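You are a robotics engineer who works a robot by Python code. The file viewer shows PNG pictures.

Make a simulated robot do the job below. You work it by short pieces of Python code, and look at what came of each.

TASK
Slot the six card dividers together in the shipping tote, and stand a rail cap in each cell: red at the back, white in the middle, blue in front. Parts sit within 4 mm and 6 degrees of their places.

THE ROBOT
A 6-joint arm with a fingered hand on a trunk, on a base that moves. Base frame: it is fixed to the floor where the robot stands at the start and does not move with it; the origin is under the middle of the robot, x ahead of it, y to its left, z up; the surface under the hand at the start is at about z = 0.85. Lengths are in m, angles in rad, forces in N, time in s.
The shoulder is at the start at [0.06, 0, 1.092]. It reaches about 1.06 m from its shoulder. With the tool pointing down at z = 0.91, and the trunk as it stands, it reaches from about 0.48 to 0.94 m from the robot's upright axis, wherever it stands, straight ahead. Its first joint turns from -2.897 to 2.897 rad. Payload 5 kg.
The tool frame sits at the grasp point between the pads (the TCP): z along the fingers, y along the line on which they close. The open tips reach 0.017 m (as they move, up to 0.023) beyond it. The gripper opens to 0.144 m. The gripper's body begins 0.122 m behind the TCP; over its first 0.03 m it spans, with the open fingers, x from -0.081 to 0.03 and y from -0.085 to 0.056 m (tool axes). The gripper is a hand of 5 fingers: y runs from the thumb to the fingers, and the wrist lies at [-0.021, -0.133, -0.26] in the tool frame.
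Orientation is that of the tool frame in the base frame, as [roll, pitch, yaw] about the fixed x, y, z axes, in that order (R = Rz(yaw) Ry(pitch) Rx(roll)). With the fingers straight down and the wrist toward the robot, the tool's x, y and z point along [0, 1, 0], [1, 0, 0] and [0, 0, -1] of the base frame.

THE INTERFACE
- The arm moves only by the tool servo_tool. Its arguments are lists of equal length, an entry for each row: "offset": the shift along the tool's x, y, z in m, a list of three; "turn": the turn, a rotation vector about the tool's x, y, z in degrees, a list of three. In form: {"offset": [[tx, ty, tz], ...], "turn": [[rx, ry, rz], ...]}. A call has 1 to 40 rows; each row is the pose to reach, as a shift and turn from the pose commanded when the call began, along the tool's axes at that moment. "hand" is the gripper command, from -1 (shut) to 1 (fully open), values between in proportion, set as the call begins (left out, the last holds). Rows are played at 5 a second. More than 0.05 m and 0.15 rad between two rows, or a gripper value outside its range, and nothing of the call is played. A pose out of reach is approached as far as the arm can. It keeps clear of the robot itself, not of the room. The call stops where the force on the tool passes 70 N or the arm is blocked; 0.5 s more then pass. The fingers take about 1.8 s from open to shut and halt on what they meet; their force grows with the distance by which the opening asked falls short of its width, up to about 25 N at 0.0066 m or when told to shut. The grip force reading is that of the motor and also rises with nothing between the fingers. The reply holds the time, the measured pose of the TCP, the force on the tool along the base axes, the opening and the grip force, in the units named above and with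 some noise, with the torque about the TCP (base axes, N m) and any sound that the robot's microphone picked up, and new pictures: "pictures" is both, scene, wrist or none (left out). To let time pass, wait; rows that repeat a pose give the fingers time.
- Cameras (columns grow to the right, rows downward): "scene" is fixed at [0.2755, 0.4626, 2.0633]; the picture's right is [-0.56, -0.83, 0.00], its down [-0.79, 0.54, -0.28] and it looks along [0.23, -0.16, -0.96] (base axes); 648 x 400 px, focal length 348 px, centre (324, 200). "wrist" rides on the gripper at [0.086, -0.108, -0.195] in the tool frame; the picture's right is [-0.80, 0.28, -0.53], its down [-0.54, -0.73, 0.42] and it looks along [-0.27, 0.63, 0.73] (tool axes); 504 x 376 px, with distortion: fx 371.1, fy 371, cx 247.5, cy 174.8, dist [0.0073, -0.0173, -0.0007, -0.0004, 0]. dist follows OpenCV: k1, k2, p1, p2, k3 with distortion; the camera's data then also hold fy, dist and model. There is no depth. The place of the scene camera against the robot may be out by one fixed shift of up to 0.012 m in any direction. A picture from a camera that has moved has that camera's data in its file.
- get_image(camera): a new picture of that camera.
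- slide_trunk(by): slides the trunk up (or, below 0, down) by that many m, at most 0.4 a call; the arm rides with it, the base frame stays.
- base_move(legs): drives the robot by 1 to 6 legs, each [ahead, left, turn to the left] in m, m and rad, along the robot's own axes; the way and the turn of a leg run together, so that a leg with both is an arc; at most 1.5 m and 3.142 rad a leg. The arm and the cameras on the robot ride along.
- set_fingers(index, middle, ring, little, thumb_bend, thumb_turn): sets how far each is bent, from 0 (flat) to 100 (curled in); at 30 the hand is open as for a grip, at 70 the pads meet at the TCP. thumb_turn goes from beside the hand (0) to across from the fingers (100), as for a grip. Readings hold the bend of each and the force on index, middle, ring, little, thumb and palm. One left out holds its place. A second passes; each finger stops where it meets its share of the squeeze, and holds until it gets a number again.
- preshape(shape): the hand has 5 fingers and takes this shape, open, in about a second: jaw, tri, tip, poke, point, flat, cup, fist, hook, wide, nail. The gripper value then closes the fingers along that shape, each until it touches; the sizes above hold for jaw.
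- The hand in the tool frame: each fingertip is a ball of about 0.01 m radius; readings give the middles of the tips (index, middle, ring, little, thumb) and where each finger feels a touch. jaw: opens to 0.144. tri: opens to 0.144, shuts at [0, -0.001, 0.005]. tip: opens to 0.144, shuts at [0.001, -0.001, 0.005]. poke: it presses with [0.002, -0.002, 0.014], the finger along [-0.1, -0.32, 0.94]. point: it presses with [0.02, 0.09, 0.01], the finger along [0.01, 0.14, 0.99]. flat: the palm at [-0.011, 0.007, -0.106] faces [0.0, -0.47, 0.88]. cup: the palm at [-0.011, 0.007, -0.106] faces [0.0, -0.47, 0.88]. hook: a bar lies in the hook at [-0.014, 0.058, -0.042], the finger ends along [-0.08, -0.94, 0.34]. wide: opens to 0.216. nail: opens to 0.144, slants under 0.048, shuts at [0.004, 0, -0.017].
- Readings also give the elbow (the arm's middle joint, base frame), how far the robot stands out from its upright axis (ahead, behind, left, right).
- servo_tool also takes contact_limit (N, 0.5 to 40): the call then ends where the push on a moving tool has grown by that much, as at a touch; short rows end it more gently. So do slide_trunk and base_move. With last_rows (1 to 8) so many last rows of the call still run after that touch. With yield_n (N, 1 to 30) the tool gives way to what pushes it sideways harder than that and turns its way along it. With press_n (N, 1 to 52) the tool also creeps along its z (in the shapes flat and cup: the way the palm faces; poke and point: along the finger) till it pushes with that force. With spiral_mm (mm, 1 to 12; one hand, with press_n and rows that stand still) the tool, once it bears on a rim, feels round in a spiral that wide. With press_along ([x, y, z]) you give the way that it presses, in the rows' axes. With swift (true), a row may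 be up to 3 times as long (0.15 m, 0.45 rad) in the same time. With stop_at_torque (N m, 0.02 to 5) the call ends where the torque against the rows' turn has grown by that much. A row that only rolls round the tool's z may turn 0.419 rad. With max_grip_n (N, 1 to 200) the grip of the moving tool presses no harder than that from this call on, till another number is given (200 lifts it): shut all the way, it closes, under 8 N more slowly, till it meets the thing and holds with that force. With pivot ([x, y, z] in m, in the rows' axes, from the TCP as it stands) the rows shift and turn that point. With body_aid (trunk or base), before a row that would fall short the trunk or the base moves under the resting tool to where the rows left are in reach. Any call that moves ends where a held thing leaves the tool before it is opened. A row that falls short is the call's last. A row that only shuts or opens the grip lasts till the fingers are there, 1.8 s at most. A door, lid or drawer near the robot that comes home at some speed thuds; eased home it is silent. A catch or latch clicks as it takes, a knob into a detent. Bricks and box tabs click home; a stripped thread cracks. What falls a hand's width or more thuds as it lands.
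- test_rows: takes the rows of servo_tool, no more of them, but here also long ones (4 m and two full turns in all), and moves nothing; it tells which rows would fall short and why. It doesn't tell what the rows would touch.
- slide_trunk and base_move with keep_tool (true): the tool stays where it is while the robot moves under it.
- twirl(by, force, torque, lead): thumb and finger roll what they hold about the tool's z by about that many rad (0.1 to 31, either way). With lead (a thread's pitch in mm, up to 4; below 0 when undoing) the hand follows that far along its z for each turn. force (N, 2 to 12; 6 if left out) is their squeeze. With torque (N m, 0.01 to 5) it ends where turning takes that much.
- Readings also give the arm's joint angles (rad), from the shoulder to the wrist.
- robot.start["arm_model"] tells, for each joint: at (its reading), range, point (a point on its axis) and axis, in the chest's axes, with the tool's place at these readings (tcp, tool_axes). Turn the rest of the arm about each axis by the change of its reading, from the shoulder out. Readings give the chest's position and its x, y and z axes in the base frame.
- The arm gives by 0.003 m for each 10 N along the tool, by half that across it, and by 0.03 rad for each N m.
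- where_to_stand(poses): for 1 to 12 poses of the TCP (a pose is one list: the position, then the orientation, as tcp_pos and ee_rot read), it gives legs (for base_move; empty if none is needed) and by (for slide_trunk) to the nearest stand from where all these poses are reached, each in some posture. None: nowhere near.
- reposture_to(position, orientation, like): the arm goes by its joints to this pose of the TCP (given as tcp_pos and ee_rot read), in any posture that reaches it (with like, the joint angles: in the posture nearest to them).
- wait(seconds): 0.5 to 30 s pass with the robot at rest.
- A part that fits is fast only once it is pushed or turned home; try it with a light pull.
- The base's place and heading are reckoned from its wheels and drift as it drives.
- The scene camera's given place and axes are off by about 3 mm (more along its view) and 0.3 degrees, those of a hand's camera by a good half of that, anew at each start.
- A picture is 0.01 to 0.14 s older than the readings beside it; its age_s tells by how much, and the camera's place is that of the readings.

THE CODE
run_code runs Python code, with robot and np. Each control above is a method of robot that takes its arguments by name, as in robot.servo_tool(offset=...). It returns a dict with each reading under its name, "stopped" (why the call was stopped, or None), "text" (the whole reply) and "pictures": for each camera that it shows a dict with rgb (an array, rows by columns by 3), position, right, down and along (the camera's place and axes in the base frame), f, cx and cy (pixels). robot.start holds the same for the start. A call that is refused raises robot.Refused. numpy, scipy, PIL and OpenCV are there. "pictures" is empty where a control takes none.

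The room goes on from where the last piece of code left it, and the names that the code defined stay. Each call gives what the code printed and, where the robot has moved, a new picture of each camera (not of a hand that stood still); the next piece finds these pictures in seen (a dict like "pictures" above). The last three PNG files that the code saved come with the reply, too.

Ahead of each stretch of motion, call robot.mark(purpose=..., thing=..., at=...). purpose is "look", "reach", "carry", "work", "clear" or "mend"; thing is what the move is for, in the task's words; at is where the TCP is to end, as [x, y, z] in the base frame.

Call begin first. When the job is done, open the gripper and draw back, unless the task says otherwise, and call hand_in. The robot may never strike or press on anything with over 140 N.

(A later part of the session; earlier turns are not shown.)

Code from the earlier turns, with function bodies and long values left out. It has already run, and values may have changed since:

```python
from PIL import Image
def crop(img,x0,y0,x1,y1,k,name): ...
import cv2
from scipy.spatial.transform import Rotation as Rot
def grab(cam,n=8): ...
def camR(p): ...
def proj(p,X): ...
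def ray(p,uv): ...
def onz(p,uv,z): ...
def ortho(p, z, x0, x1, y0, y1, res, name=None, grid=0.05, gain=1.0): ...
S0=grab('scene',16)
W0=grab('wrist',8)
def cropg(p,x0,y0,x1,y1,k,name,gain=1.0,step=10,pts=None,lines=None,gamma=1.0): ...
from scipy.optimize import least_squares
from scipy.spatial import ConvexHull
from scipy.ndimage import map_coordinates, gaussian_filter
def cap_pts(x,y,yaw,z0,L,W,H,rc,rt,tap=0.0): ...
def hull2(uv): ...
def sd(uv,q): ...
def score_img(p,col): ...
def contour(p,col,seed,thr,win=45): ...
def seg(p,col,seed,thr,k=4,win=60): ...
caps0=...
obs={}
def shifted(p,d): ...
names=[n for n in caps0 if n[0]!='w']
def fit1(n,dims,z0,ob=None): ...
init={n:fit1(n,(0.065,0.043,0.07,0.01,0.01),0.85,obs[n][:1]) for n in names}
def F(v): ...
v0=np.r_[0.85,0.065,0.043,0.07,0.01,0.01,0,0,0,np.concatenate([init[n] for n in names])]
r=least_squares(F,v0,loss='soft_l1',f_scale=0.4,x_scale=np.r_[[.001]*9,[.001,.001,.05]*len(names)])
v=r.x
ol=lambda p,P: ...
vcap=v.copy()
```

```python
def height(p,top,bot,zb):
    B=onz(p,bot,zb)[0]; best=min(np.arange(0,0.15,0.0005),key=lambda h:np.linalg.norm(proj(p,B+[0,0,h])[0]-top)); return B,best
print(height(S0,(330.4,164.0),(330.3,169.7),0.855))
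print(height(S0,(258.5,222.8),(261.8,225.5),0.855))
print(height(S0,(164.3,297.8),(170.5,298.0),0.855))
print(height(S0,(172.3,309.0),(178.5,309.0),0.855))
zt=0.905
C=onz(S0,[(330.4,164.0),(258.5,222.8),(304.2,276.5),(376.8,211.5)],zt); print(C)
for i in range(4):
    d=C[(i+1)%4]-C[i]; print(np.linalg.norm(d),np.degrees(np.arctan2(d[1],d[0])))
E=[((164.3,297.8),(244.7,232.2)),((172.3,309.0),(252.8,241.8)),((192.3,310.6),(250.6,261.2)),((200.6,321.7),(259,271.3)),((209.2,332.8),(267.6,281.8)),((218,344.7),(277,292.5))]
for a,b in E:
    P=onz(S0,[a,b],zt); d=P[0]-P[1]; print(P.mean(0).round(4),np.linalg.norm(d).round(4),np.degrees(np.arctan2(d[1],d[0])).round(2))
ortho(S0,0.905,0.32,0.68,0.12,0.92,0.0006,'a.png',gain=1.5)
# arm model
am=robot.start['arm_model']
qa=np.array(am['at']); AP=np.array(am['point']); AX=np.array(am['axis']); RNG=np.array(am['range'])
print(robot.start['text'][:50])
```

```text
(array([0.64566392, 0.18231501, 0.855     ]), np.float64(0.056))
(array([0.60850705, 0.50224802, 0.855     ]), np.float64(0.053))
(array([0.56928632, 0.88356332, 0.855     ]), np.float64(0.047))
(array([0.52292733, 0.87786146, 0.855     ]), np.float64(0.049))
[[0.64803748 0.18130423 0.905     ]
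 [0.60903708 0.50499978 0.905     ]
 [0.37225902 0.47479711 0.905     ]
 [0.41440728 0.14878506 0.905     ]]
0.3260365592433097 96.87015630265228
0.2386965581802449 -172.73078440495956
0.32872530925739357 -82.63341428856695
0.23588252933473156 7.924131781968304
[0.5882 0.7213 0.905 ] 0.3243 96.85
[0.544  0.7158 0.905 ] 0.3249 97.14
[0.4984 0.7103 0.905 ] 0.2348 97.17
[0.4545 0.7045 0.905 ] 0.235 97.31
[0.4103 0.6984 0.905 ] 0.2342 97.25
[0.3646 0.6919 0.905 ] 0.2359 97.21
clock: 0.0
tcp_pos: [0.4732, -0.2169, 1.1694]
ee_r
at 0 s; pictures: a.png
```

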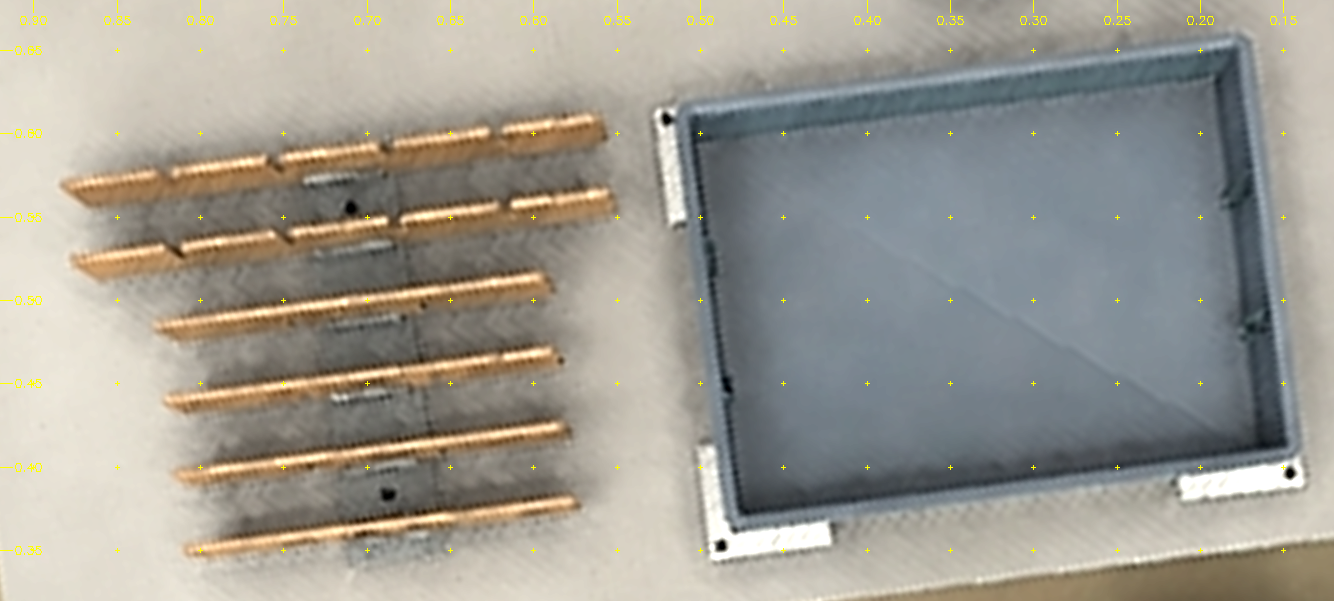

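```python
TCP0=np.array(am['tcp']); TA=np.array(am['tool_axes']).T
u,_,vt=np.linalg.svd(TA); TA=u@vt
ACT=[0,1,3,4,5,6]
def rotv(a,t):
    a=a/np.linalg.norm(a); K=np.array([[0,-a[2],a[1]],[a[2],0,-a[0]],[-a[1],a[0],0]])
    return np.eye(3)+np.sin(t)*K+(1-np.cos(t))*K@K
def fk(q,full=False):
    R=np.eye(3);t=np.zeros(3);pts=[];axs=[]
    for i in range(7):
        pts.append(R@AP[i]+t); axs.append(R@AX[i])
        if i==2: continue
        Ri=rotv(AX[i],q[i]-qa[i]); t=R@(AP[i]-Ri@AP[i])+t; R=R@Ri
    p=R@TCP0+t
    return (p,R@TA,np.array(pts),np.array(axs)) if full else (p,R@TA)
def ik(p,R,q0,it=40):
    q=np.array(q0,float)
    for k in range(it):
        pc,Rc,pts,axs=fk(q,True)
        e=np.r_[p-pc,0.3*Rot.from_matrix(R@Rc.T).as_rotvec()]
        if np.linalg.norm(e)<1e-5: break
        J=np.array([np.r_[np.cross(axs[i],pc-pts[i]),0.3*axs[i]] for i in ACT]).T
        dq=np.linalg.solve(J.T@J+1e-4*np.eye(6),J.T@e); m=np.abs(dq).max()
        q[ACT]+=dq*min(1,0.3/m)
        q=np.clip(q,RNG[:,0],RNG[:,1])
    return q,np.linalg.norm(e)
def Rdown(psi,tx=0,ty=0):
    # psi: heading (deg) of tool y (thumb->fingers)
    c,s=np.cos(np.radians(psi)),np.sin(np.radians(psi))
    R=np.array([[-s,c,0],[c,s,0],[0,0,-1.]]).T
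    return R@Rot.from_rotvec(np.radians([tx,ty,0])).as_matrix()
def chainik(p,psi,chest=(0,0,1.0911),q0=qa,psi0=0,p0=None,n=12):
    p=np.array(p)-chest; p0=fk(q0)[0]; q=q0
    a0=np.arctan2(p0[1],p0[0]);a1=np.arctan2(p[1],p[0]);r0=np.hypot(*p0[:2]);r1=np.hypot(*p[:2])
    for t in np.linspace(0,1,n+1)[1:]:
        a=a0+(a1-a0)*t;r=r0+(r1-r0)*t
        q,e=ik(np.array([r*np.cos(a),r*np.sin(a),p0[2]+(p[2]-p0[2])*t]),Rdown(psi0+(psi-psi0)*t),q,it=15)
    return q,e
print(np.round(fk(qa,True)[2],3))
for r_ in [0.40,0.45,0.5,0.6,0.8,0.9,0.95,1.0]:
    print(r_,' '.join('%d:%s'%(ps,'ok' if chainik((r_,0,0.91),ps)[1]<1e-3 else '--') for ps in range(-180,181,30)))
for ps in range(-180,181,30): print(ps,np.round(chainik((0.6,0,0.91),ps)[0],2))
```

```text
[[ 0.06   0.    -0.171]
 [ 0.06   0.     0.   ]
 [ 0.041  0.016  0.103]
 [ 0.025  0.03   0.353]
 [ 0.128 -0.058  0.375]
 [ 0.338 -0.238  0.338]
 [ 0.38  -0.238  0.282]]
0.4 -180:ok -150:ok -120:ok -90:ok -60:-- -30:-- 0:-- 30:-- 60:ok 90:ok 120:-- 150:-- 180:--
0.45 -180:ok -150:ok -120:ok -90:ok -60:ok -30:-- 0:-- 30:ok 60:ok 90:ok 120:-- 150:-- 180:--
0.5 -180:ok -150:ok -120:ok -90:ok -60:ok -30:ok 0:ok 30:ok 60:ok 90:ok 120:ok 150:-- 180:--
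0.6 -180:ok -150:ok -120:ok -90:ok -60:ok -30:ok 0:ok 30:ok 60:ok 90:ok 120:ok 150:-- 180:--
0.8 -180:-- -150:-- -120:-- -90:ok -60:ok -30:ok 0:ok 30:ok 60:ok 90:-- 120:-- 150:-- 180:--
0.9 -180:-- -150:-- -120:-- -90:-- -60:ok -30:ok 0:ok 30:ok 60:-- 90:-- 120:-- 150:-- 180:--
0.95 -180:-- -150:-- -120:-- -90:-- -60:-- -30:-- 0:ok 30:-- 60:-- 90:-- 120:-- 150:-- 180:--
1.0 -180:-- -150:-- -120:-- -90:-- -60:-- -30:-- 0:-- 30:-- 60:-- 90:-- 120:-- 150:-- 180:--
-180 [-0.03  0.82  0.    1.18 -0.78  2.24  2.37]
-150 [-0.13  0.75  0.    1.3  -0.95  2.09  2.08]
-120 [-0.21  0.61  0.    1.53 -1.02  1.78  1.91]
-90 [-0.25  0.45  0.    1.79 -1.08  1.4   1.78]
-60 [-0.23  0.29  0.    2.02 -1.15  0.98  1.63]
-30 [-0.12  0.17  0.    2.18 -1.15  0.5   1.38]
0 [ 0.05  0.15  0.    2.21  0.2   0.16 -0.31]
30 [ 0.19  0.24  0.    2.1   0.84  0.57 -1.68]
60 [ 0.25  0.39  0.    1.89  0.58  1.03 -2.14]
90 [ 0.23  0.55  0.    1.63  0.26  1.45 -2.54]
120 [ 0.17  0.7   0.    1.38 -0.09  1.83 -2.98]
150 [ 0.07  0.79  0.    1.22 -0.46  2.13 -3.  ]
180 [-0.06  0.78  0.    1.23 -0.76  2.22 -3.  ]
at 0 s; pictures: none, as the robot has not moved
```

```python
def resample(poly,step):
    P=np.vstack([poly,poly[:1]]); d=np.r_[0,np.cumsum(np.linalg.norm(np.diff(P,axis=0),axis=1))]
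    s=np.arange(0,d[-1],step); f=lambda s:np.c_[np.interp(s%d[-1],d,P[:,0]),np.interp(s%d[-1],d,P[:,1])]
    q=f(s); t=f(s+0.5)-f(s-0.5); t/=np.linalg.norm(t,axis=1,keepdims=True)
    n=np.c_[t[:,1],-t[:,0]]
    if np.mean(np.sum(n*(q-q.mean(0)),1))<0: n=-n
    return q,n
def prof(p,q,n,rad,ds=0.25):
    s=np.arange(-rad,rad+1e-6,ds); XY=q[:,None,:]+n[:,None,:]*s[None,:,None]
    return s,cv2.remap(p['rgbf'].astype(np.float32),XY[...,0].astype(np.float32),XY[...,1].astype(np.float32),cv2.INTER_CUBIC,borderMode=cv2.BORDER_REPLICATE)
def cap_edges(p,P,col,rad,step=1.0):
    q,n=resample(hull2(proj(p,P))[0],step)
    s,v=prof(p,q,n,rad)
    if col=='w': g=-np.gradient(v.mean(2),axis=1)
    elif col=='r': g=-np.gradient((v[...,0]-(v[...,1]+v[...,2])/2)/(v.mean(2)+10)*100,axis=1)
    else: g=-np.gradient((v[...,2]-(v[...,1]+v[...,0])/2)/(v.mean(2)+10)*100,axis=1)
    g=gaussian_filter(g,(0,1.5)); i=g.argmax(1); h,w=p['rgb'].shape[:2]
    e=q+n*s[i][:,None]
    ok=(i>0)&(i<len(s)-1)&(g.max(1)>1.0)&(e[:,0]>2)&(e[:,1]>2)&(e[:,0]<w-3)&(e[:,1]<h-3)
    return e[ok]
dims=tuple(vcap[1:6]); z0=vcap[0]
S0s=shifted(S0,vcap[6:9])
pose={n:vcap[9+3*i:12+3*i] for i,n in enumerate(names)}
for n in ['w1','w2','w3','w4','w5']:
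    pose[n]=fit1(n,dims,z0,[(S0s,obs[n][0][1])]+obs[n][1:])
    for rad in (3,2,1.5):
        ob=[(p,cap_edges(p,cap_pts(*pose[n],z0,*dims),'w',rad*(1 if p is S0s else 2))) for p in ([S0s,W0] if caps0[n][2] else [S0s])]
        pose[n]=least_squares(lambda v:np.concatenate([sd(proj(p,cap_pts(*v,z0,*dims)),q) for p,q in ob]),pose[n],loss='soft_l1',f_scale=0.4,x_scale=[.001,.001,.05]).x
    print(n,pose[n][:2].round(4),np.round(np.degrees(pose[n][2])%180,1))
cropg(S0,250,25,470,190,5,'a.png',lines=[ol(S0s,cap_pts(*pose[n],z0,*dims)) for n in pose])
cropg(S0,340,190,648,400,4,'b.png',step=20)
for i in range(4):
    p=robot.get_image(camera='wrist')['pictures']['wrist']; print(p['position'],p['along'])
```

```text
w1 [0.7488 0.2097] 38.4
w2 [0.8868 0.0844] 71.3
w3 [0.9921 0.1064] 95.4
w4 [ 0.7472 -0.1926] 161.4
w5 [ 0.6019 -0.2661] 167.3
[ 0.3649 -0.1301  1.3629] [ 0.6254 -0.2683 -0.7327]
[ 0.3649 -0.1301  1.3629] [ 0.6254 -0.2683 -0.7327]
[ 0.3649 -0.1301  1.3629] [ 0.6254 -0.2683 -0.7327]
[ 0.3649 -0.1301  1.3629] [ 0.6254 -0.2683 -0.7327]
at 0 s; pictures: a.png, b.png
```

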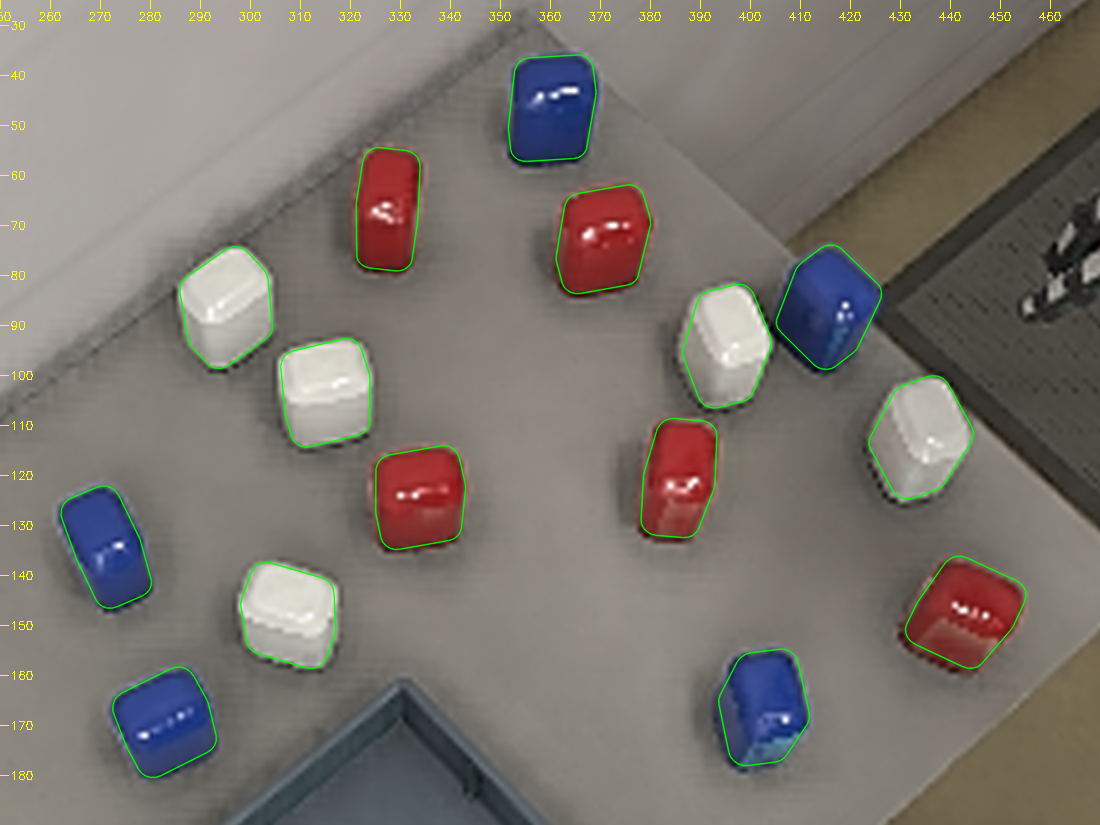

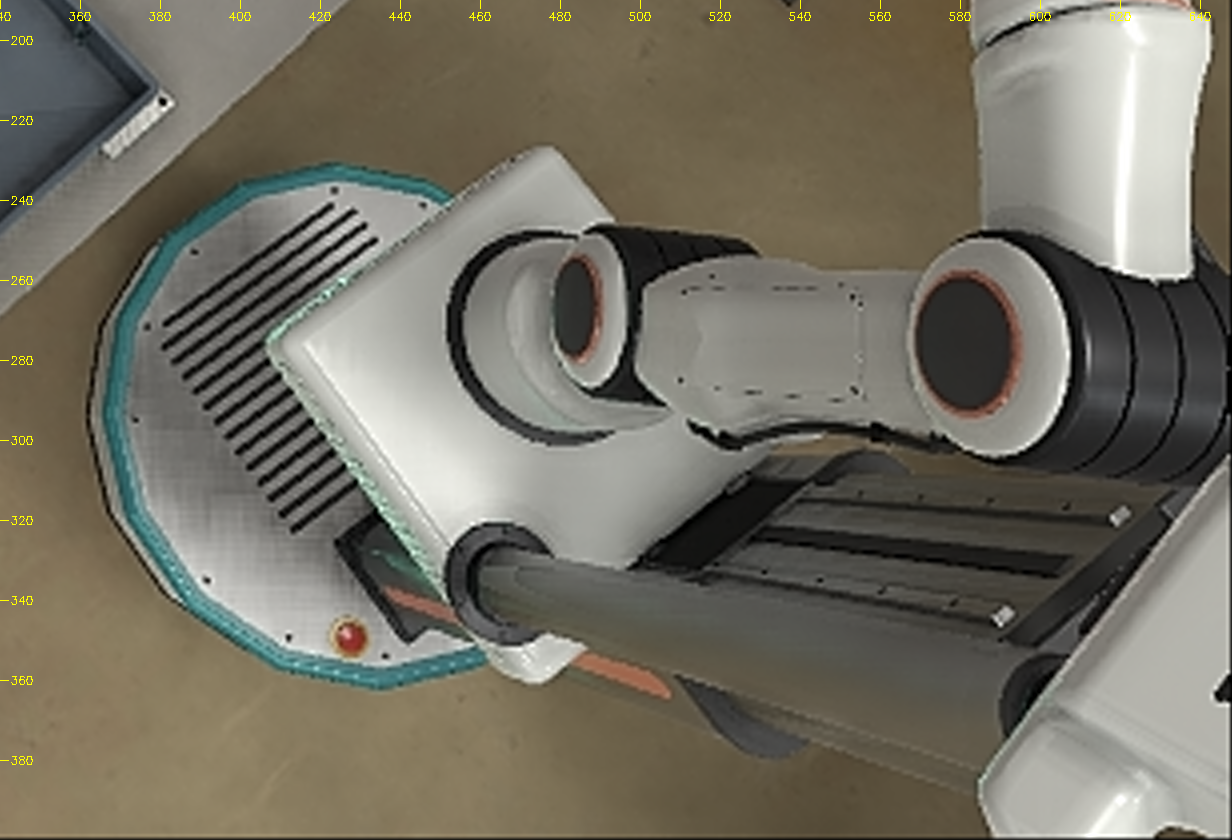

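```python
print(onz(S0,[(478,227),(408,277)],0.92))
print(onz(S0,[(480,143),(203,392),(90,231),(355,26)],0.855))
WOFF=np.array([-0.021,-0.133,-0.26])
# wrist point distance from the shoulder against elbow angle
for e in [0.035,0.3,0.5,0.7,1.0,2.0,2.3,2.45,2.565]:
    q=qa.copy(); q[3]=e; p,R=fk(q); w=p+R@WOFF; print(e,round(np.linalg.norm(w-[0.06,0,0]),3))
TH=7.2
ex=np.array([np.cos(np.radians(TH)),np.sin(np.radians(TH)),0]); ey=np.array([-ex[1],ex[0],0])
TC=np.array([0.5085,0.3265,0])
def wd(p,psi,b,zs=1.091):
    w=np.array(p)+Rdown(psi)@WOFF; return np.linalg.norm(w-[b[0]+0.06,b[1],zs])
def report(b,zs=1.091,zz=0.92):
    print('base',b)
    for n in pose:
        a=np.degrees(pose[n][2])+90; az=np.degrees(np.arctan2(pose[n][1]-b[1],pose[n][0]-b[0]-0.06))
        c=[(a+180*k+180)%360-180 for k in (0,1)]
        print(' ',n,'az %.0f'%az,[(round(x),round(wd([*pose[n][:2],zz],x,b,zs),3)) for x in c])
    for ps in (TH+90,TH-90,TH):
        print(' cells',ps,[[round(wd(TC+ex*i*0.08+ey*j*0.066+[0,0,zz],ps,b,zs),3) for j in (-2,0,2)] for i in (-1,0,1)])
    print(' rack',[round(wd([x,y,0.9],TH,b,zs),3) for x,y in [(0.588,0.721),(0.365,0.692)]])
report((0,0)); report((0.11,0.02))
```

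```text
[[ 0.17914932 -0.09506843  0.92      ]
 [ 0.18183397  0.19960575  0.92      ]]
[[ 0.41511971 -0.34827499  0.855     ]
 [ 0.25953084  0.93021052  0.855     ]
 [ 0.93240226  1.01303069  0.855     ]
 [ 1.12011356 -0.27076645  0.855     ]]
0.035 0.765
0.3 0.767
0.5 0.76
0.7 0.745
1.0 0.709
2.0 0.481
2.3 0.387
2.45 0.337
2.565 0.297
base (0, 0)
  b1 az 26 [(174, np.float64(0.876)), (-6, np.float64(0.631))]
  b2 az 20 [(-99, np.float64(0.92)), (81, np.float64(0.831))]
  b3 az -4 [(-117, np.float64(0.494)), (63, np.float64(0.436))]
  b4 az -23 [(95, np.float64(0.818)), (-85, np.float64(0.66))]
  b5 az -13 [(150, np.float64(1.1)), (-30, np.float64(0.834))]
  r1 az 6 [(157, np.float64(0.85)), (-23, np.float64(0.6))]
  r2 az -9 [(50, np.float64(0.595)), (-130, np.float64(0.692))]
  r3 az -26 [(-62, np.float64(0.355)), (118, np.float64(0.588))]
  r4 az -12 [(157, np.float64(0.974)), (-23, np.float64(0.707))]
  r5 az -3 [(-132, np.float64(1.014)), (48, np.float64(0.882))]
  w1 az 17 [(128, np.float64(0.802)), (-52, np.float64(0.668))]
  w2 az 6 [(161, np.float64(0.966)), (-19, np.float64(0.708))]
  w3 az 7 [(-175, np.float64(1.075)), (5, np.float64(0.81))]
  w4 az -16 [(71, np.float64(0.745)), (-109, np.float64(0.718))]
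  w5 az -26 [(77, np.float64(0.673)), (-103, np.float64(0.573))]
 cells 97.2 [[np.float64(0.436), np.float64(0.456), np.float64(0.511)], [np.float64(0.515), np.float64(0.532), np.float64(0.58)], [np.float64(0.594), np.float64(0.609), np.float64(0.651)]]
 cells -82.8 [[np.float64(0.478), np.float64(0.563), np.float64(0.663)], [np.float64(0.544), np.float64(0.62), np.float64(0.713)], [np.float64(0.614), np.float64(0.682), np.float64(0.767)]]
 cells 7.2 [[np.float64(0.309), np.float64(0.378), np.float64(0.475)], [np.float64(0.382), np.float64(0.44), np.float64(0.525)], [np.float64(0.457), np.float64(0.506), np.float64(0.582)]]
 rack [np.float64(0.794), np.float64(0.681)]
base (0.11, 0.02)
  b1 az 29 [(174, np.float64(0.768)), (-6, np.float64(0.529))]
  b2 az 21 [(-99, np.float64(0.814)), (81, np.float64(0.72))]
  b3 az -9 [(-117, np.float64(0.384)), (63, np.float64(0.35))]
  b4 az -28 [(95, np.float64(0.738)), (-85, np.float64(0.561))]
  b5 az -15 [(150, np.float64(0.999)), (-30, np.float64(0.732))]
  r1 az 5 [(157, np.float64(0.74)), (-23, np.float64(0.49))]
  r2 az -13 [(50, np.float64(0.504)), (-130, np.float64(0.583))]
  r3 az -36 [(-62, np.float64(0.264)), (118, np.float64(0.513))]
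  r4 az -15 [(157, np.float64(0.872)), (-23, np.float64(0.605))]
  r5 az -5 [(-132, np.float64(0.904)), (48, np.float64(0.779))]
  w1 az 18 [(128, np.float64(0.691)), (-52, np.float64(0.563))]
  w2 az 5 [(161, np.float64(0.855)), (-19, np.float64(0.597))]
  w3 az 6 [(-175, np.float64(0.964)), (5, np.float64(0.699))]
  w4 az -20 [(71, np.float64(0.66)), (-109, np.float64(0.611))]
  w5 az -34 [(77, np.float64(0.603)), (-103, np.float64(0.474))]
 cells 97.2 [[np.float64(0.328), np.float64(0.352), np.float64(0.419)], [np.float64(0.405), np.float64(0.425), np.float64(0.482)], [np.float64(0.484), np.float64(0.5), np.float64(0.549)]]
 cells -82.8 [[np.float64(0.389), np.float64(0.488), np.float64(0.6)], [np.float64(0.449), np.float64(0.537), np.float64(0.64)], [np.float64(0.514), np.float64(0.593), np.float64(0.688)]]
 cells 7.2 [[np.float64(0.214), np.float64(0.303), np.float64(0.416)], [np.float64(0.279), np.float64(0.352), np.float64(0.453)], [np.float64(0.351), np.float64(0.411), np.float64(0.5)]]
 rack [np.float64(0.727), np.float64(0.642)]
at 0 s; pictures: none, as the robot has not moved
```

```python
cropg(S0,0,215,240,400,5,'a.png',gain=1.5,step=20)
cropg(S0,200,120,520,400,4,'b.png',gain=2.2,step=20)
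def pz(p,R): return list(map(float,p))+list(map(float,Rot.from_matrix(R).as_euler('xyz')))
PS=[pz([0.588,0.721,0.895],Rdown(TH)),pz([0.365,0.692,0.895],Rdown(TH)),pz([0.469,0.32,0.895],Rdown(TH)),pz([0.521,0.227,0.895],Rdown(TH+90)),
    pz([1.0,-0.209,0.915],Rdown(-30)),pz([0.995,-0.047,0.915],Rdown(-42)),pz([0.446,0.185,0.915],Rdown(TH+90))]
print(robot.where_to_stand(poses=PS)['text'])
print(robot.where_to_stand(poses=PS[:4])['text'])
print(robot.where_to_stand(poses=PS[4:])['text'])
```

```text
legs: [[0.225, 0.0, 0.0], [0.0, 0.0, 1.571]]
by: -0.1
legs: [[-0.075, 0.3, 0.0]]
by: 0.0
legs: [[0.375, 0.075, 0.0], [0.0, 0.0, 0.262]]
by: -0.3
at 0 s; pictures: scene, wrist, a.png, b.png
```

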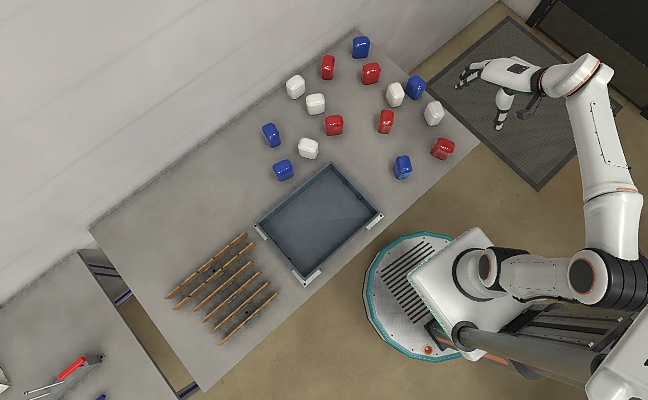

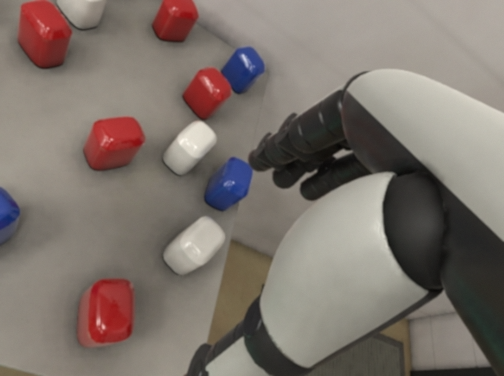

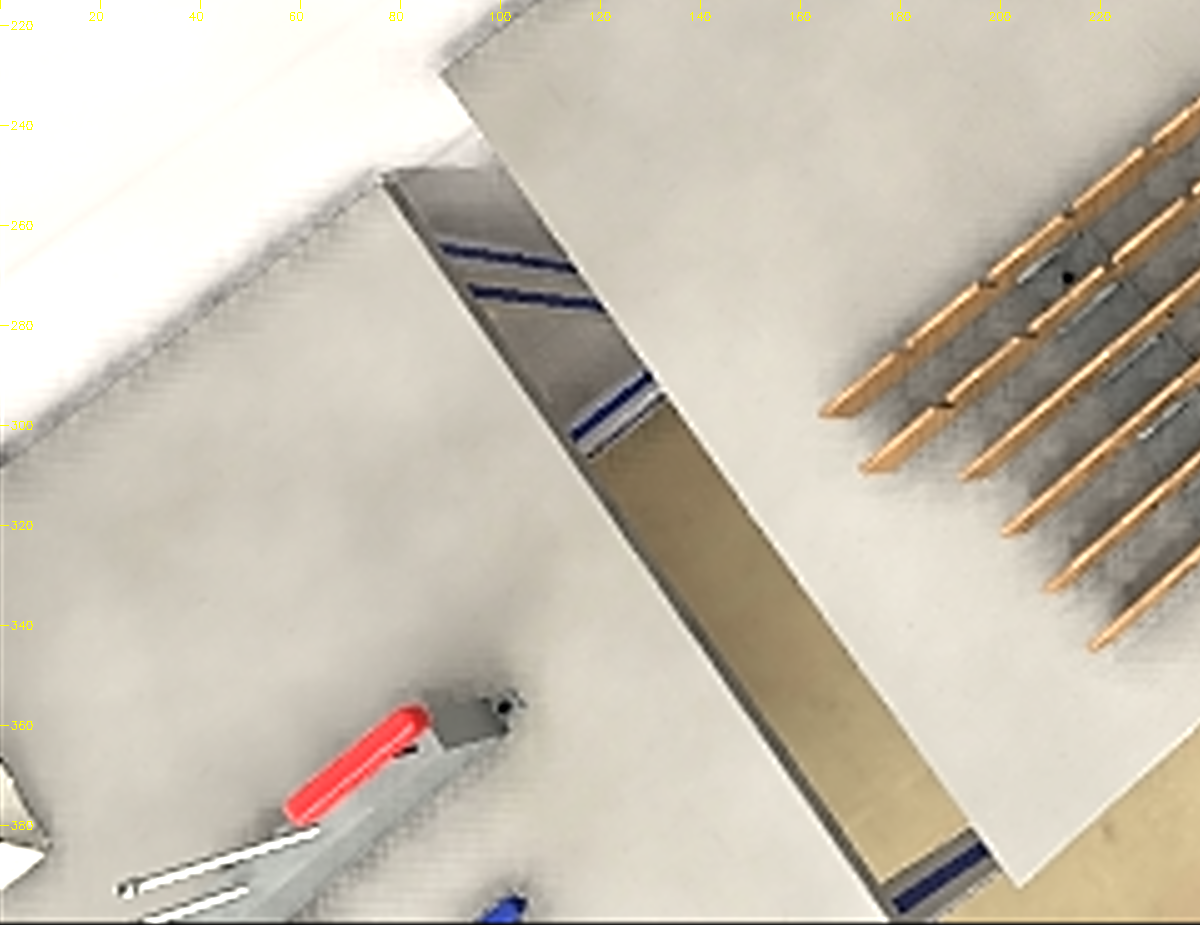

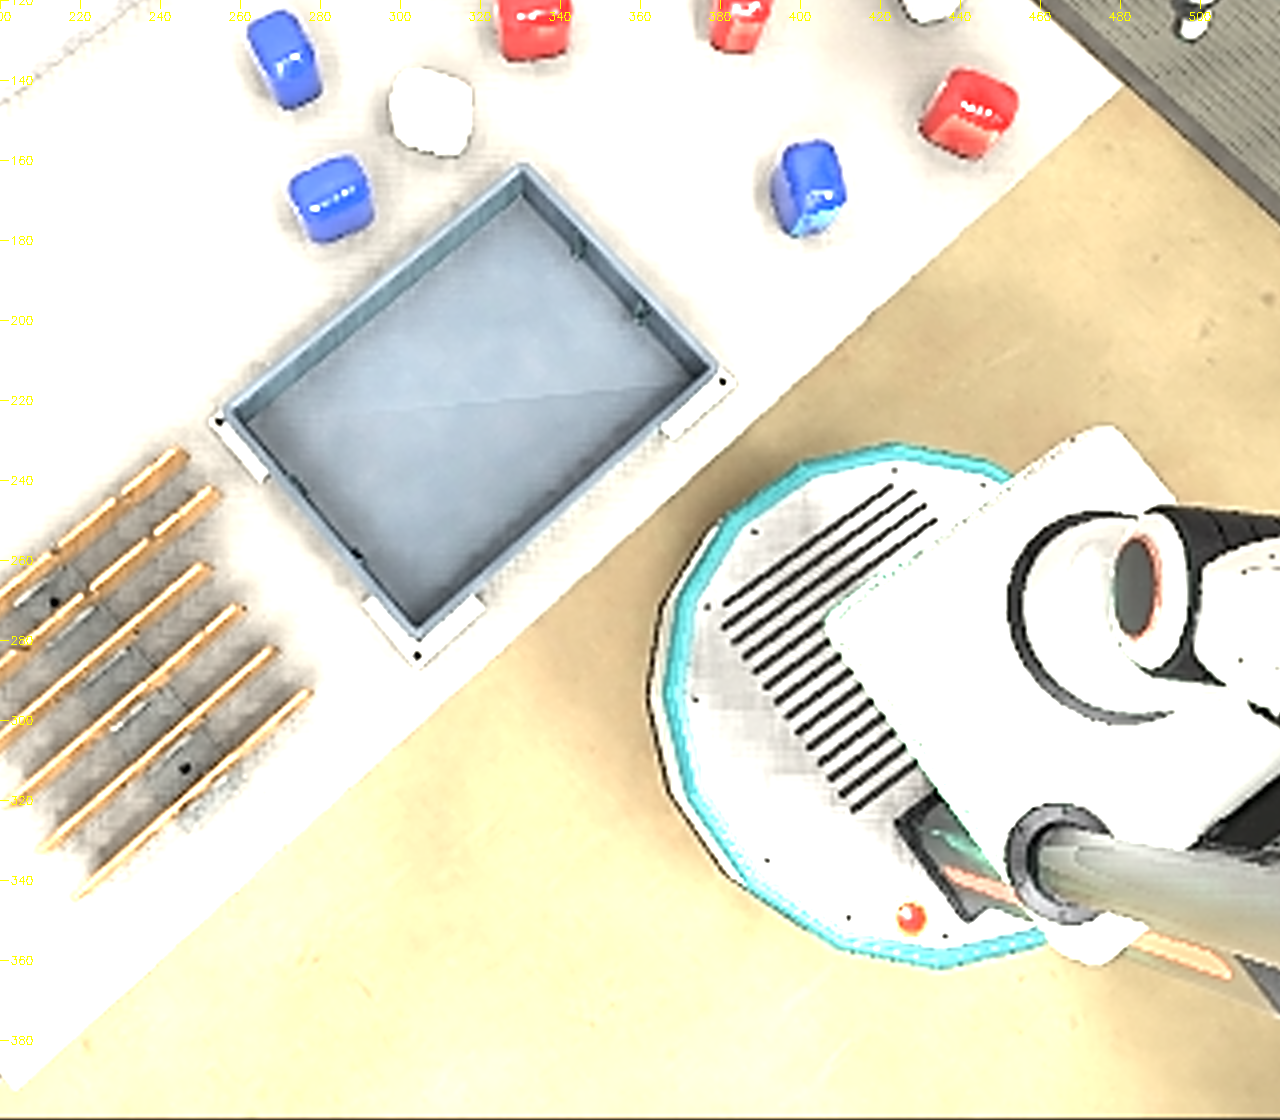

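```python
CMD=[np.array([0.4714,-0.2167,1.1693]),Rdown(0)]
def rows_of(path,cmd=None):
    p0,R0=cmd or CMD
    off=[(R0.T@(np.array(p)-p0)).tolist() for p,R in path]
    tr=[np.degrees(Rot.from_matrix(R0.T@R).as_rotvec()).tolist() for p,R in path]
    return off,tr
def test(path):
    o,t=rows_of(path); return robot.test_rows(offset=o,turn=t)['text']
def tpose(p,psi,b=(0,0,0),via=None):
    p=np.array(p)-np.array(b)
    path=[]
    p0=CMD[0]; a0=np.arctan2(p0[1],p0[0]);a1=np.arctan2(p[1],p[0]); r1=np.hypot(*p[:2])
    for t in (0.33,0.66,1):
        a=a0+(a1-a0)*t; r=0.6+(r1-0.6)*t
        path.append((np.array([r*np.cos(a),r*np.sin(a),p0[2]+(p[2]+0.1-p0[2])*t]),Rdown(psi*t)))
    path.append((p,Rdown(psi)))
    return test(path)
for b in [(0.11,0.02,0),(0,0.1,0)]:
    for p,ps in [([0.588,0.721,0.895],TH),([0.365,0.692,0.895],TH),([0.469,0.32,0.895],TH),([0.521,0.227,0.895],TH+90),([0.496,0.425,0.895],TH+90)]:
        print(b,p,ps,tpose(p,ps,b))
```

```text
(0.11, 0.02, 0) [0.588, 0.721, 0.895] 7.2 every row is in reach
fingertips at the last pose, as now bent (base frame): [[0.558, 0.72, 0.89], [0.562, 0.695, 0.889], [0.566, 0.673, 0.895], [0.566, 0.65, 0.921], [0.397, 0.691, 0.892]]
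(0.11, 0.02, 0) [0.365, 0.692, 0.895] 7.2 every row is in reach
fingertips at the last pose, as now bent (base frame): [[0.335, 0.691, 0.89], [0.339, 0.666, 0.889], [0.343, 0.644, 0.895], [0.343, 0.621, 0.921], [0.174, 0.662, 0.892]]
(0.11, 0.02, 0) [0.469, 0.32, 0.895] 7.2 every row is in reach
fingertips at the last pose, as now bent (base frame): [[0.439, 0.319, 0.89], [0.443, 0.294, 0.889], [0.447, 0.272, 0.895], [0.447, 0.249, 0.921], [0.277, 0.29, 0.892]]
(0.11, 0.02, 0) [0.521, 0.227, 0.895] 97.2 every row is in reach
fingertips at the last pose, as now bent (base frame): [[0.393, 0.286, 0.89], [0.417, 0.29, 0.889], [0.44, 0.294, 0.895], [0.462, 0.294, 0.921], [0.422, 0.125, 0.892]]
(0.11, 0.02, 0) [0.496, 0.425, 0.895] 97.2 every row is in reach
fingertips at the last pose, as now bent (base frame): [[0.368, 0.484, 0.89], [0.392, 0.488, 0.889], [0.415, 0.492, 0.895], [0.437, 0.492, 0.921], [0.397, 0.323, 0.892]]
(0, 0.1, 0) [0.588, 0.721, 0.895] 7.2 every row is in reach
fingertips at the last pose, as now bent (base frame): [[0.668, 0.64, 0.89], [0.672, 0.615, 0.889], [0.676, 0.592, 0.895], [0.676, 0.57, 0.921], [0.507, 0.61, 0.892]]
(0, 0.1, 0) [0.365, 0.692, 0.895] 7.2 every row is in reach
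fingertips at the last pose, as now bent (base frame): [[0.445, 0.611, 0.89], [0.449, 0.586, 0.889], [0.453, 0.564, 0.895], [0.453, 0.541, 0.921], [0.284, 0.582, 0.892]]
(0, 0.1, 0) [0.469, 0.32, 0.895] 7.2 every row is in reach
fingertips at the last pose, as now bent (base frame): [[0.549, 0.239, 0.89], [0.553, 0.214, 0.889], [0.557, 0.192, 0.895], [0.557, 0.169, 0.921], [0.387, 0.21, 0.892]]
(0, 0.1, 0) [0.521, 0.227, 0.895] 97.2 every row is in reach
fingertips at the last pose, as now bent (base frame): [[0.503, 0.206, 0.89], [0.527, 0.21, 0.889], [0.55, 0.214, 0.895], [0.572, 0.214, 0.921], [0.532, 0.044, 0.892]]
(0, 0.1, 0) [0.496, 0.425, 0.895] 97.2 every row is in reach
fingertips at the last pose, as now bent (base frame): [[0.478, 0.404, 0.89], [0.502, 0.408, 0.889], [0.525, 0.412, 0.895], [0.547, 0.412, 0.921], [0.507, 0.243, 0.892]]
at 0 s; pictures: scene, wrist
```

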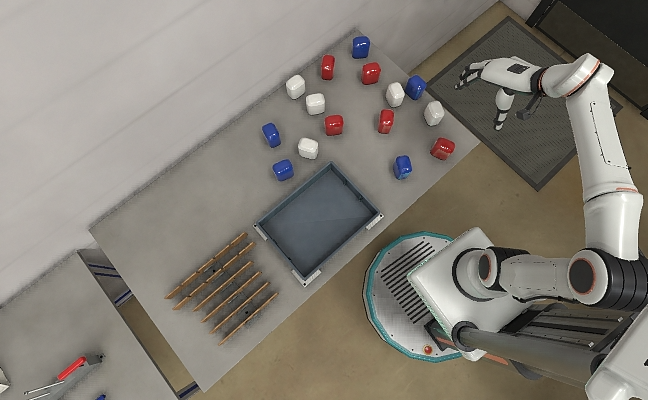

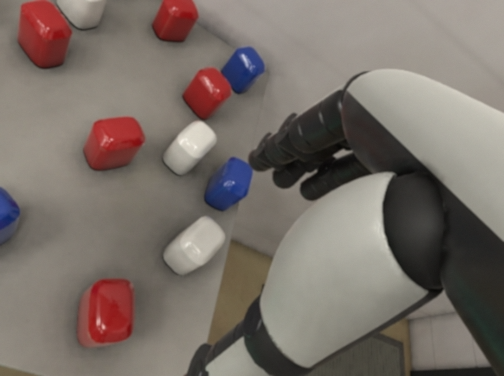

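```python
b=(0.11,0.02,0)
def short(t): 
    l=t.split('\n')[0]; return 'ok' if l.startswith('every') else l[:110]
for n in pose:
    out=[]
    for g,add in (('x',0),('y',90)):
        a=np.degrees(pose[n][2])+add
        for k in (0,1):
            ps=(a+180*k+180)%360-180
            if -135<ps<135:
                out.append('%s %.0f %s'%(g,ps,short(tpose([*pose[n][:2],0.912],ps,b))[:2]))
    print(n,out)
for ps in (TH,TH+90,TH-90):
    for i in (1,0,-1):
        print(ps,i,[short(tpose(TC+ex*i*0.08+ey*j*0.066+[0,0,0.915],ps,b))[:2] for j in (2,1,0,-1,-2)])
print(tpose(TC+ex*-0.08+ey*-0.066+[0,0,0.915],TH,b))
```

```text
b1 ['x 84 ok', 'x -96 ok', 'y -6 ok']
b2 ['x -9 ok', 'y -99 wo', 'y 81 ok']
b3 ['x -27 wo', 'y -117 ok', 'y 63 ok']
b4 ['x 5 ok', 'y 95 wo', 'y -85 ok']
b5 ['x 60 wo', 'x -120 wo', 'y -30 ok']
r1 ['x 67 ok', 'x -113 ok', 'y -23 ok']
r2 ['x -40 ok', 'y 50 ok', 'y -130 ok']
r3 ['x 28 ok', 'y -62 wo', 'y 118 wo']
r4 ['x 67 ok', 'x -113 ok', 'y -23 ok']
r5 ['x -42 ok', 'y -132 wo', 'y 48 wo']
w1 ['x 38 ok', 'y 128 ok', 'y -52 ok']
w2 ['x 71 ok', 'x -109 wo', 'y -19 ok']
w3 ['x 95 wo', 'x -85 wo', 'y 5 ok']
w4 ['x -19 ok', 'y 71 ok', 'y -109 ok']
w5 ['x -13 ok', 'y 77 ok', 'y -103 ok']
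7.2 1 ['ok', 'ok', 'ok', 'ok', 'ok']
7.2 0 ['ok', 'ok', 'ok', 'ok', 'wo']
7.2 -1 ['ok', 'ok', 'ok', 'wo', 'wo']
97.2 1 ['ok', 'ok', 'ok', 'ok', 'ok']
97.2 0 ['ok', 'ok', 'ok', 'ok', 'ok']
97.2 -1 ['ok', 'ok', 'ok', 'ok', 'ok']
-82.8 1 ['ok', 'ok', 'ok', 'ok', 'ok']
-82.8 0 ['ok', 'ok', 'ok', 'ok', 'ok']
-82.8 -1 ['ok', 'ok', 'ok', 'ok', 'ok']
would fall short: row 4 (row 4: joint 3 at its end (1 is at the shoulder); short by 0.091 m and 0.0 rad; the last pose is in reach with the trunk moved by -0.1 m; with body_aid the robot looks for a place from which the rows are in reach)
fingertips at the last pose, as now bent (base frame): [[0.407, 0.25, 0.91], [0.411, 0.225, 0.909], [0.415, 0.203, 0.915], [0.415, 0.18, 0.941], [0.246, 0.221, 0.912]]
at 0 s; pictures: scene, wrist
```

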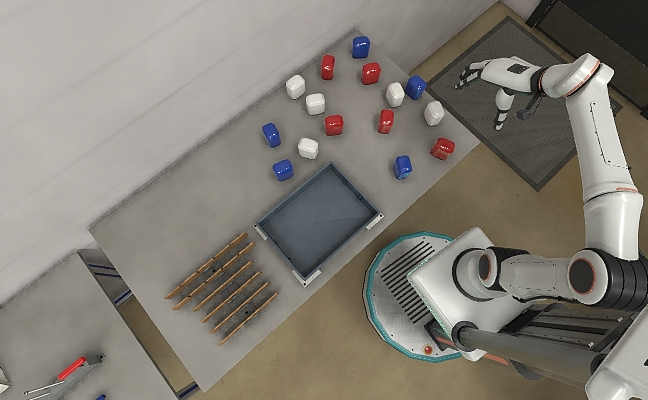

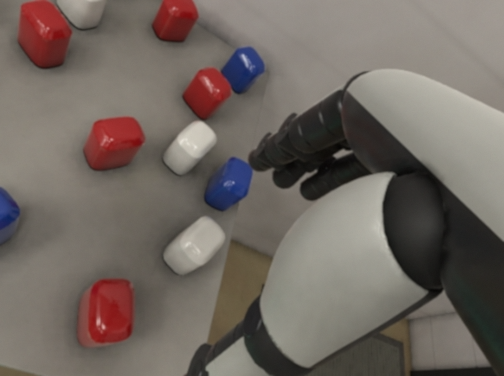

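```python
robot.mark(purpose='reach',thing='card dividers (stand that reaches rack, tote and caps)',at=[0.58,-0.197,1.169])
r=robot.base_move(legs=[[0.108,0.02,0.0]])
print(r['text'])
r=robot.preshape(shape='tri')
print(r['text'])
```

```text
clock: 1.5
tcp_pos: [0.5764, -0.1999, 1.1686]
ee_rot: [-3.139, -0.001, 1.567]
force: [-0.4, -0.5, 0.5]
wrist_torque: [-0.01, 0.01, 0.04]
opening: 0.144
gripper_force: 0.1
shape: jaw
bend: [30.0, 30.0, 30.0, 30.0, 30.0, 97.0]
finger forces: [0.0, 0.0, 0.0, 0.0, 0.0, 0.0]
fingertips: [[0.0085, 0.0809, 0.0047], [-0.0159, 0.0808, 0.0054], [-0.0385, 0.0836, -0.0003], [-0.0604, 0.0797, -0.026], [0.0001, -0.083, 0.003]]
joint angles: [0.707, -0.237, 0.0, 1.941, 0.178, 1.147, -1.201]
elbow: [0.1313, 0.0445, 1.4467]
trunk travel left (down, up): [-0.501, 0.089]
robot x, y, heading: [0.1036, 0.0166, -0.0]
stands out: [0.58, 0.319, 0.319, 0.319]
chest position: [0.1063, 0.0175, 1.0919]
chest axes: [[1.0, -0.0023, -0.0004], [0.0023, 1.0, 0.0001], [0.0004, -0.0001, 1.0]]
clock: 2.4
tcp_pos: [0.5762, -0.2, 1.169]
ee_rot: [-3.141, -0.001, 1.567]
force: [0.1, -0.7, 0.2]
wrist_torque: [-0.02, -0.02, -0.02]
opening: 0.1436
gripper_force: 0.1
shape: tri
bend: [30.0, 30.0, 94.0, 92.0, 31.0, 97.0]
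finger forces: [0.0, 0.0, 0.1, 0.0, 0.0, 0.1]
fingertips: [[0.0125, 0.0806, 0.0054], [-0.0134, 0.0816, 0.0064], [-0.0362, -0.012, -0.0747], [-0.052, -0.0131, -0.08], [0.0001, -0.083, 0.003]]
joint angles: [0.707, -0.239, 0.0, 1.941, 0.178, 1.147, -1.199]
elbow: [0.1316, 0.0487, 1.4457]
trunk travel left (down, up): [-0.501, 0.089]
robot x, y, heading: [0.1038, 0.0166, -0.0]
stands out: [0.58, 0.319, 0.319, 0.319]
chest position: [0.1062, 0.0175, 1.0919]
chest axes: [[1.0, -0.0023, -0.0003], [0.0023, 1.0, 0.0], [0.0003, 0.0, 1.0]]
at 2 s; pictures: scene, wrist
```

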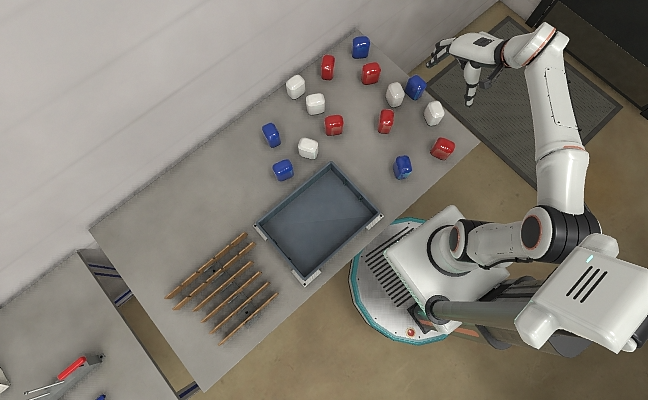

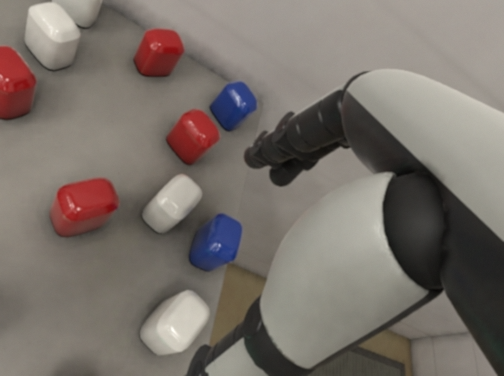

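```python
from scipy.spatial.transform import Slerp
LAST=r
def meas(r=None):
    r=r or LAST
    return np.array(r['tcp_pos']),Rot.from_euler('xyz',r['ee_rot']).as_matrix()
CMD=[np.array([0.5763,-0.2000,1.1690]),Rot.from_euler('z',-0.003).as_matrix()@Rdown(0)]
LOG=[]
def play(path,**kw):
    global LAST,CMD
    o,t=rows_of(path)
    r=robot.servo_tool(offset=o,turn=t,**kw); LAST=r; LOG.append((path[-1],r))
    if r['stopped']: 
        print('STOPPED:',r['stopped']); CMD=list(meas(r))
    else: CMD=[np.array(path[-1][0],float),np.array(path[-1][1])]
    return r
def status(r=None):
    r=r or LAST; p,R=meas(r)
    print('t',r['clock'],'tcp',p.round(4),'err mm',((p-CMD[0])*1e3).round(1),'deg',np.degrees(Rot.from_matrix(R@CMD[1].T).as_rotvec()).round(2),'F',r['force'],'T',r['wrist_torque'],'open',r['opening'],'ff',r['finger forces'],'q',r['joint angles'],'ch',r['chest position'][2])
def spline(wps,v=0.045,w=0.135,blend=0.04,acc=0.018,vend=None,start=None):
    # wps: list of (p,R); rounded polyline, rows limited in step, eased at both ends
    P=[(start or CMD)[0]]+[np.array(p,float) for p,_ in wps]; Rs=[(start or CMD)[1]]+[R for _,R in wps]
    pts=[];rs=[]
    for i in range(len(P)-1):
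        rv=Rot.from_matrix(Rs[i+1]@Rs[i].T).as_rotvec()
        L=max(np.linalg.norm(P[i+1]-P[i]),np.linalg.norm(rv)*v/w); n=max(1,int(np.ceil(L/0.0005)))
        t=np.arange(n)/n
        pts.append(P[i]+t[:,None]*(P[i+1]-P[i])); rs.append(Rot.from_rotvec(t[:,None]*rv)*Rot.from_matrix(Rs[i]))
    pts=np.vstack(pts+[P[-1][None]]); Q=np.vstack([x.as_quat() for x in rs]+[Rot.from_matrix(Rs[-1]).as_quat()[None]])
    for i in range(1,len(Q)):
        if Q[i]@Q[i-1]<0: Q[i]*=-1
    N=len(pts); k=int(blend/0.0005/2)
    A=np.c_[pts,Q]; cs=np.vstack([np.zeros(7),np.cumsum(A,0)]); idx=np.arange(N); h=np.minimum(k,np.minimum(idx,N-1-idx))
    A=(cs[idx+h+1]-cs[idx-h])/(2*h+1)[:,None]
    Rr=Rot.from_quat(A[:,3:]); ds=np.maximum(np.linalg.norm(np.diff(A[:,:3],axis=0),axis=1),(Rr[1:]*Rr[:-1].inv()).magnitude()*v/w)
    s=np.r_[0,np.cumsum(ds)]; L=s[-1]; vend=vend or acc
    n=1
    while True:
        st=np.minimum(v,np.minimum(acc*(np.arange(n)+1),vend*(n-np.arange(n))))
        if st.sum()>=L: break
        n+=1
    ss=np.cumsum(st)*L/st.sum(); B=np.c_[[np.interp(ss,s,A[:,j]) for j in range(7)]].T
    out=[(b[:3],Rot.from_quat(b[3:]).as_matrix()) for b in B]; out[-1]=(P[-1],Rs[-1])
    return out
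VIEWS={}
def snap(name,n=6,scene=False):
    p=grab('wrist',n); p['r']=LAST; p['cmd']=(CMD[0].copy(),CMD[1].copy()); VIEWS[name]=p
    if scene: VIEWS[name+'_s']=grab('scene',8)
    return p
W1=snap('v1')
p_,R_=meas(); print('cam in tool',R_.T@(W1['position']-p_),(R_.T@camR(W1)).round(4))
p_,R_=meas(robot.start); print('cam in tool',R_.T@(W0['position']-p_),(R_.T@camR(W0)).round(4))
CT=R_.T@(W0['position']-p_); CR=R_.T@camR(W0)
def fakecam(p,R,base=None):
    q=dict(base or W1); q['position']=p+R@CT; M=R@CR; q['right'],q['down'],q['along']=M.T; return q
def box(c,a,b,z):
    return np.array([c+ex*a*i+ey*b*j+[0,0,z] for i,j in [(1,1),(1,-1),(-1,-1),(-1,1),(1,1)]])
def dens(P,n=12): return np.vstack([P[i]+np.linspace(0,1,n)[:,None]*(P[i+1]-P[i]) for i in range(len(P)-1)])
ims=[]
for p in [(0.56,0.08,1.12),(0.56,0.2,1.08),(0.56,0.35,1.05),(0.57,0.5,1.02),(0.58,0.62,1.0),(0.588,0.72,0.95)]:
    c=fakecam(np.array(p),Rdown(TH))
    L=[proj(c,dens(box(TC,0.118,0.163,z))) for z in (0.855,0.905)]+[proj(c,dens(box(np.array([0.588,0.721,0])-ex*0.045*k,0.002,0.162 if k<2 else 0.117,0.905))) for k in range(6)]
    ims.append(cropg(c,0,0,504,376,1,None,lines=[np.clip(l,-2000,2000) for l in L],step=0))
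Image.fromarray(np.vstack([np.hstack(ims[:3]),np.hstack(ims[3:])])).save('a.png')
```

```text
cam in tool [ 0.0882844  -0.10835051 -0.19454763] [[-0.795  -0.5438 -0.2689]
 [ 0.2842 -0.7255  0.6268]
 [-0.536   0.4219  0.7313]]
cam in tool [ 0.08699214 -0.10834115 -0.19339065] [[-0.7944 -0.5447 -0.2686]
 [ 0.2862 -0.7259  0.6255]
 [-0.5357  0.42    0.7325]]
at 2 s; pictures: a.png
```

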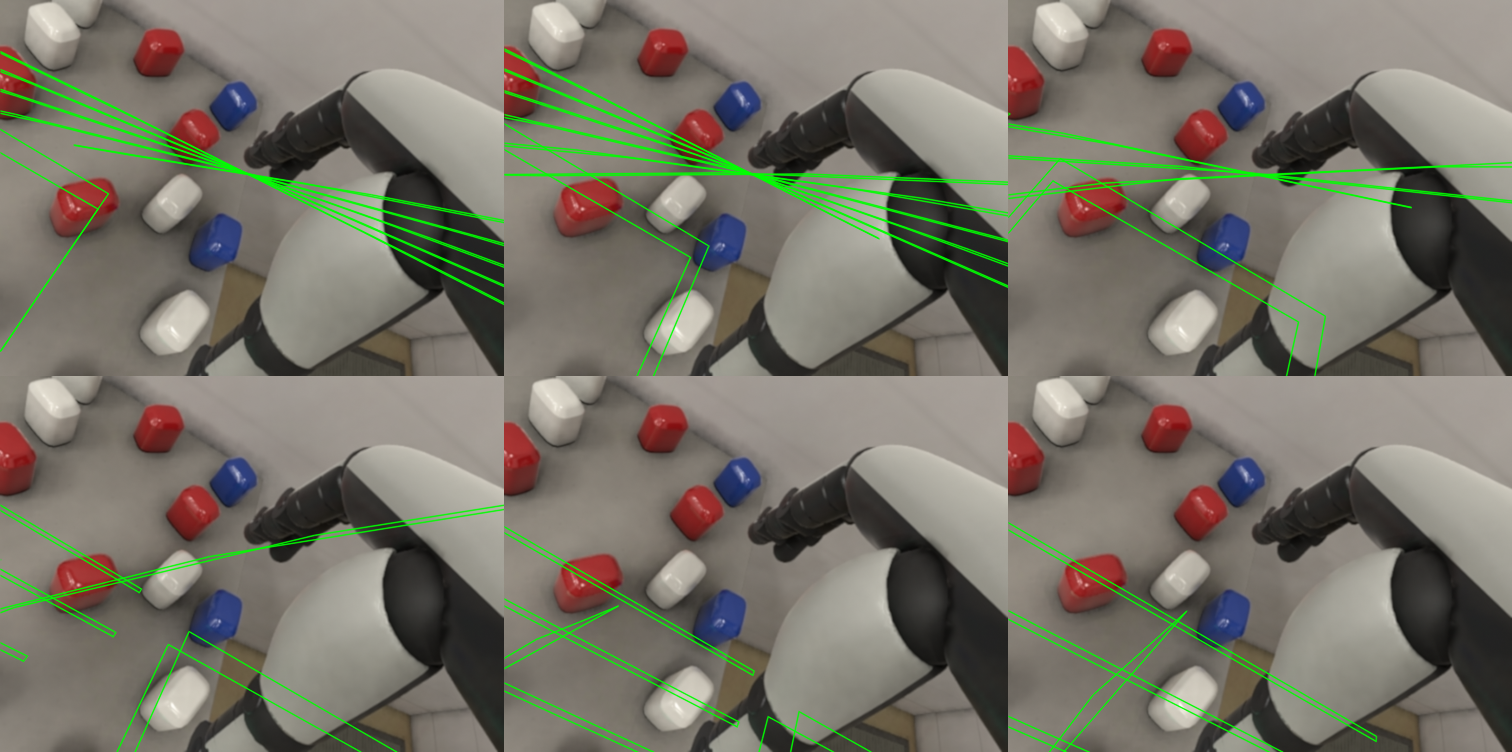

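```python
def jpath(path,q=None):
    q=np.array(q if q is not None else LAST['joint angles']); ch=np.array(LAST['chest position']); out=[]
    for p,R in path:
        q,e=ik(np.array(p)-ch,R,q,it=20); out.append(np.r_[q[ACT],e])
    return np.array(out)
def check(path,show=True):
    J=jpath(path); d=np.abs(np.diff(J[:,:6],axis=0)).max(0) if len(J)>1 else 0
    t=short(test(path))
    if show: print('rows',len(path),t,'| min',J.min(0).round(2)[:6],'max',J.max(0).round(2),'step',np.round(d,2))
    return t=='ok'
pa=spline([((0.525,0.15,1.075),Rdown(TH))])
if check(pa):
    robot.mark(purpose='reach',thing='first long card divider',at=[0.588,0.721,0.895])
    play(pa); status(); p=snap('v2',scene=True); cropg(p,0,0,504,376,2,'a.png',step=20,gain=1.2)
```

```text
rows 10 ok | min [-0.39 -0.6   1.99 -0.46  0.79 -1.17] max [ 0.68 -0.27  2.42  0.18  1.12  0.21  0.  ] step [0.17 0.08 0.09 0.13 0.05 0.24]
t 5.5 tcp [0.5272 0.1514 1.0742] err mm [ 2.2  1.4 -0.8] deg [ 0.08  0.28 -0.08] F [0.7, 0.5, 0.7] T [0.02, 0.01, -0.02] open 0.1426 ff [0.0, 0.1, 0.1, 0.1, 0.0, 0.0] q [-0.387, -0.559, 0.0, 2.414, -0.45, 0.782, 0.202] ch 1.0923
at 5 s; pictures: scene, wrist, a.png
```

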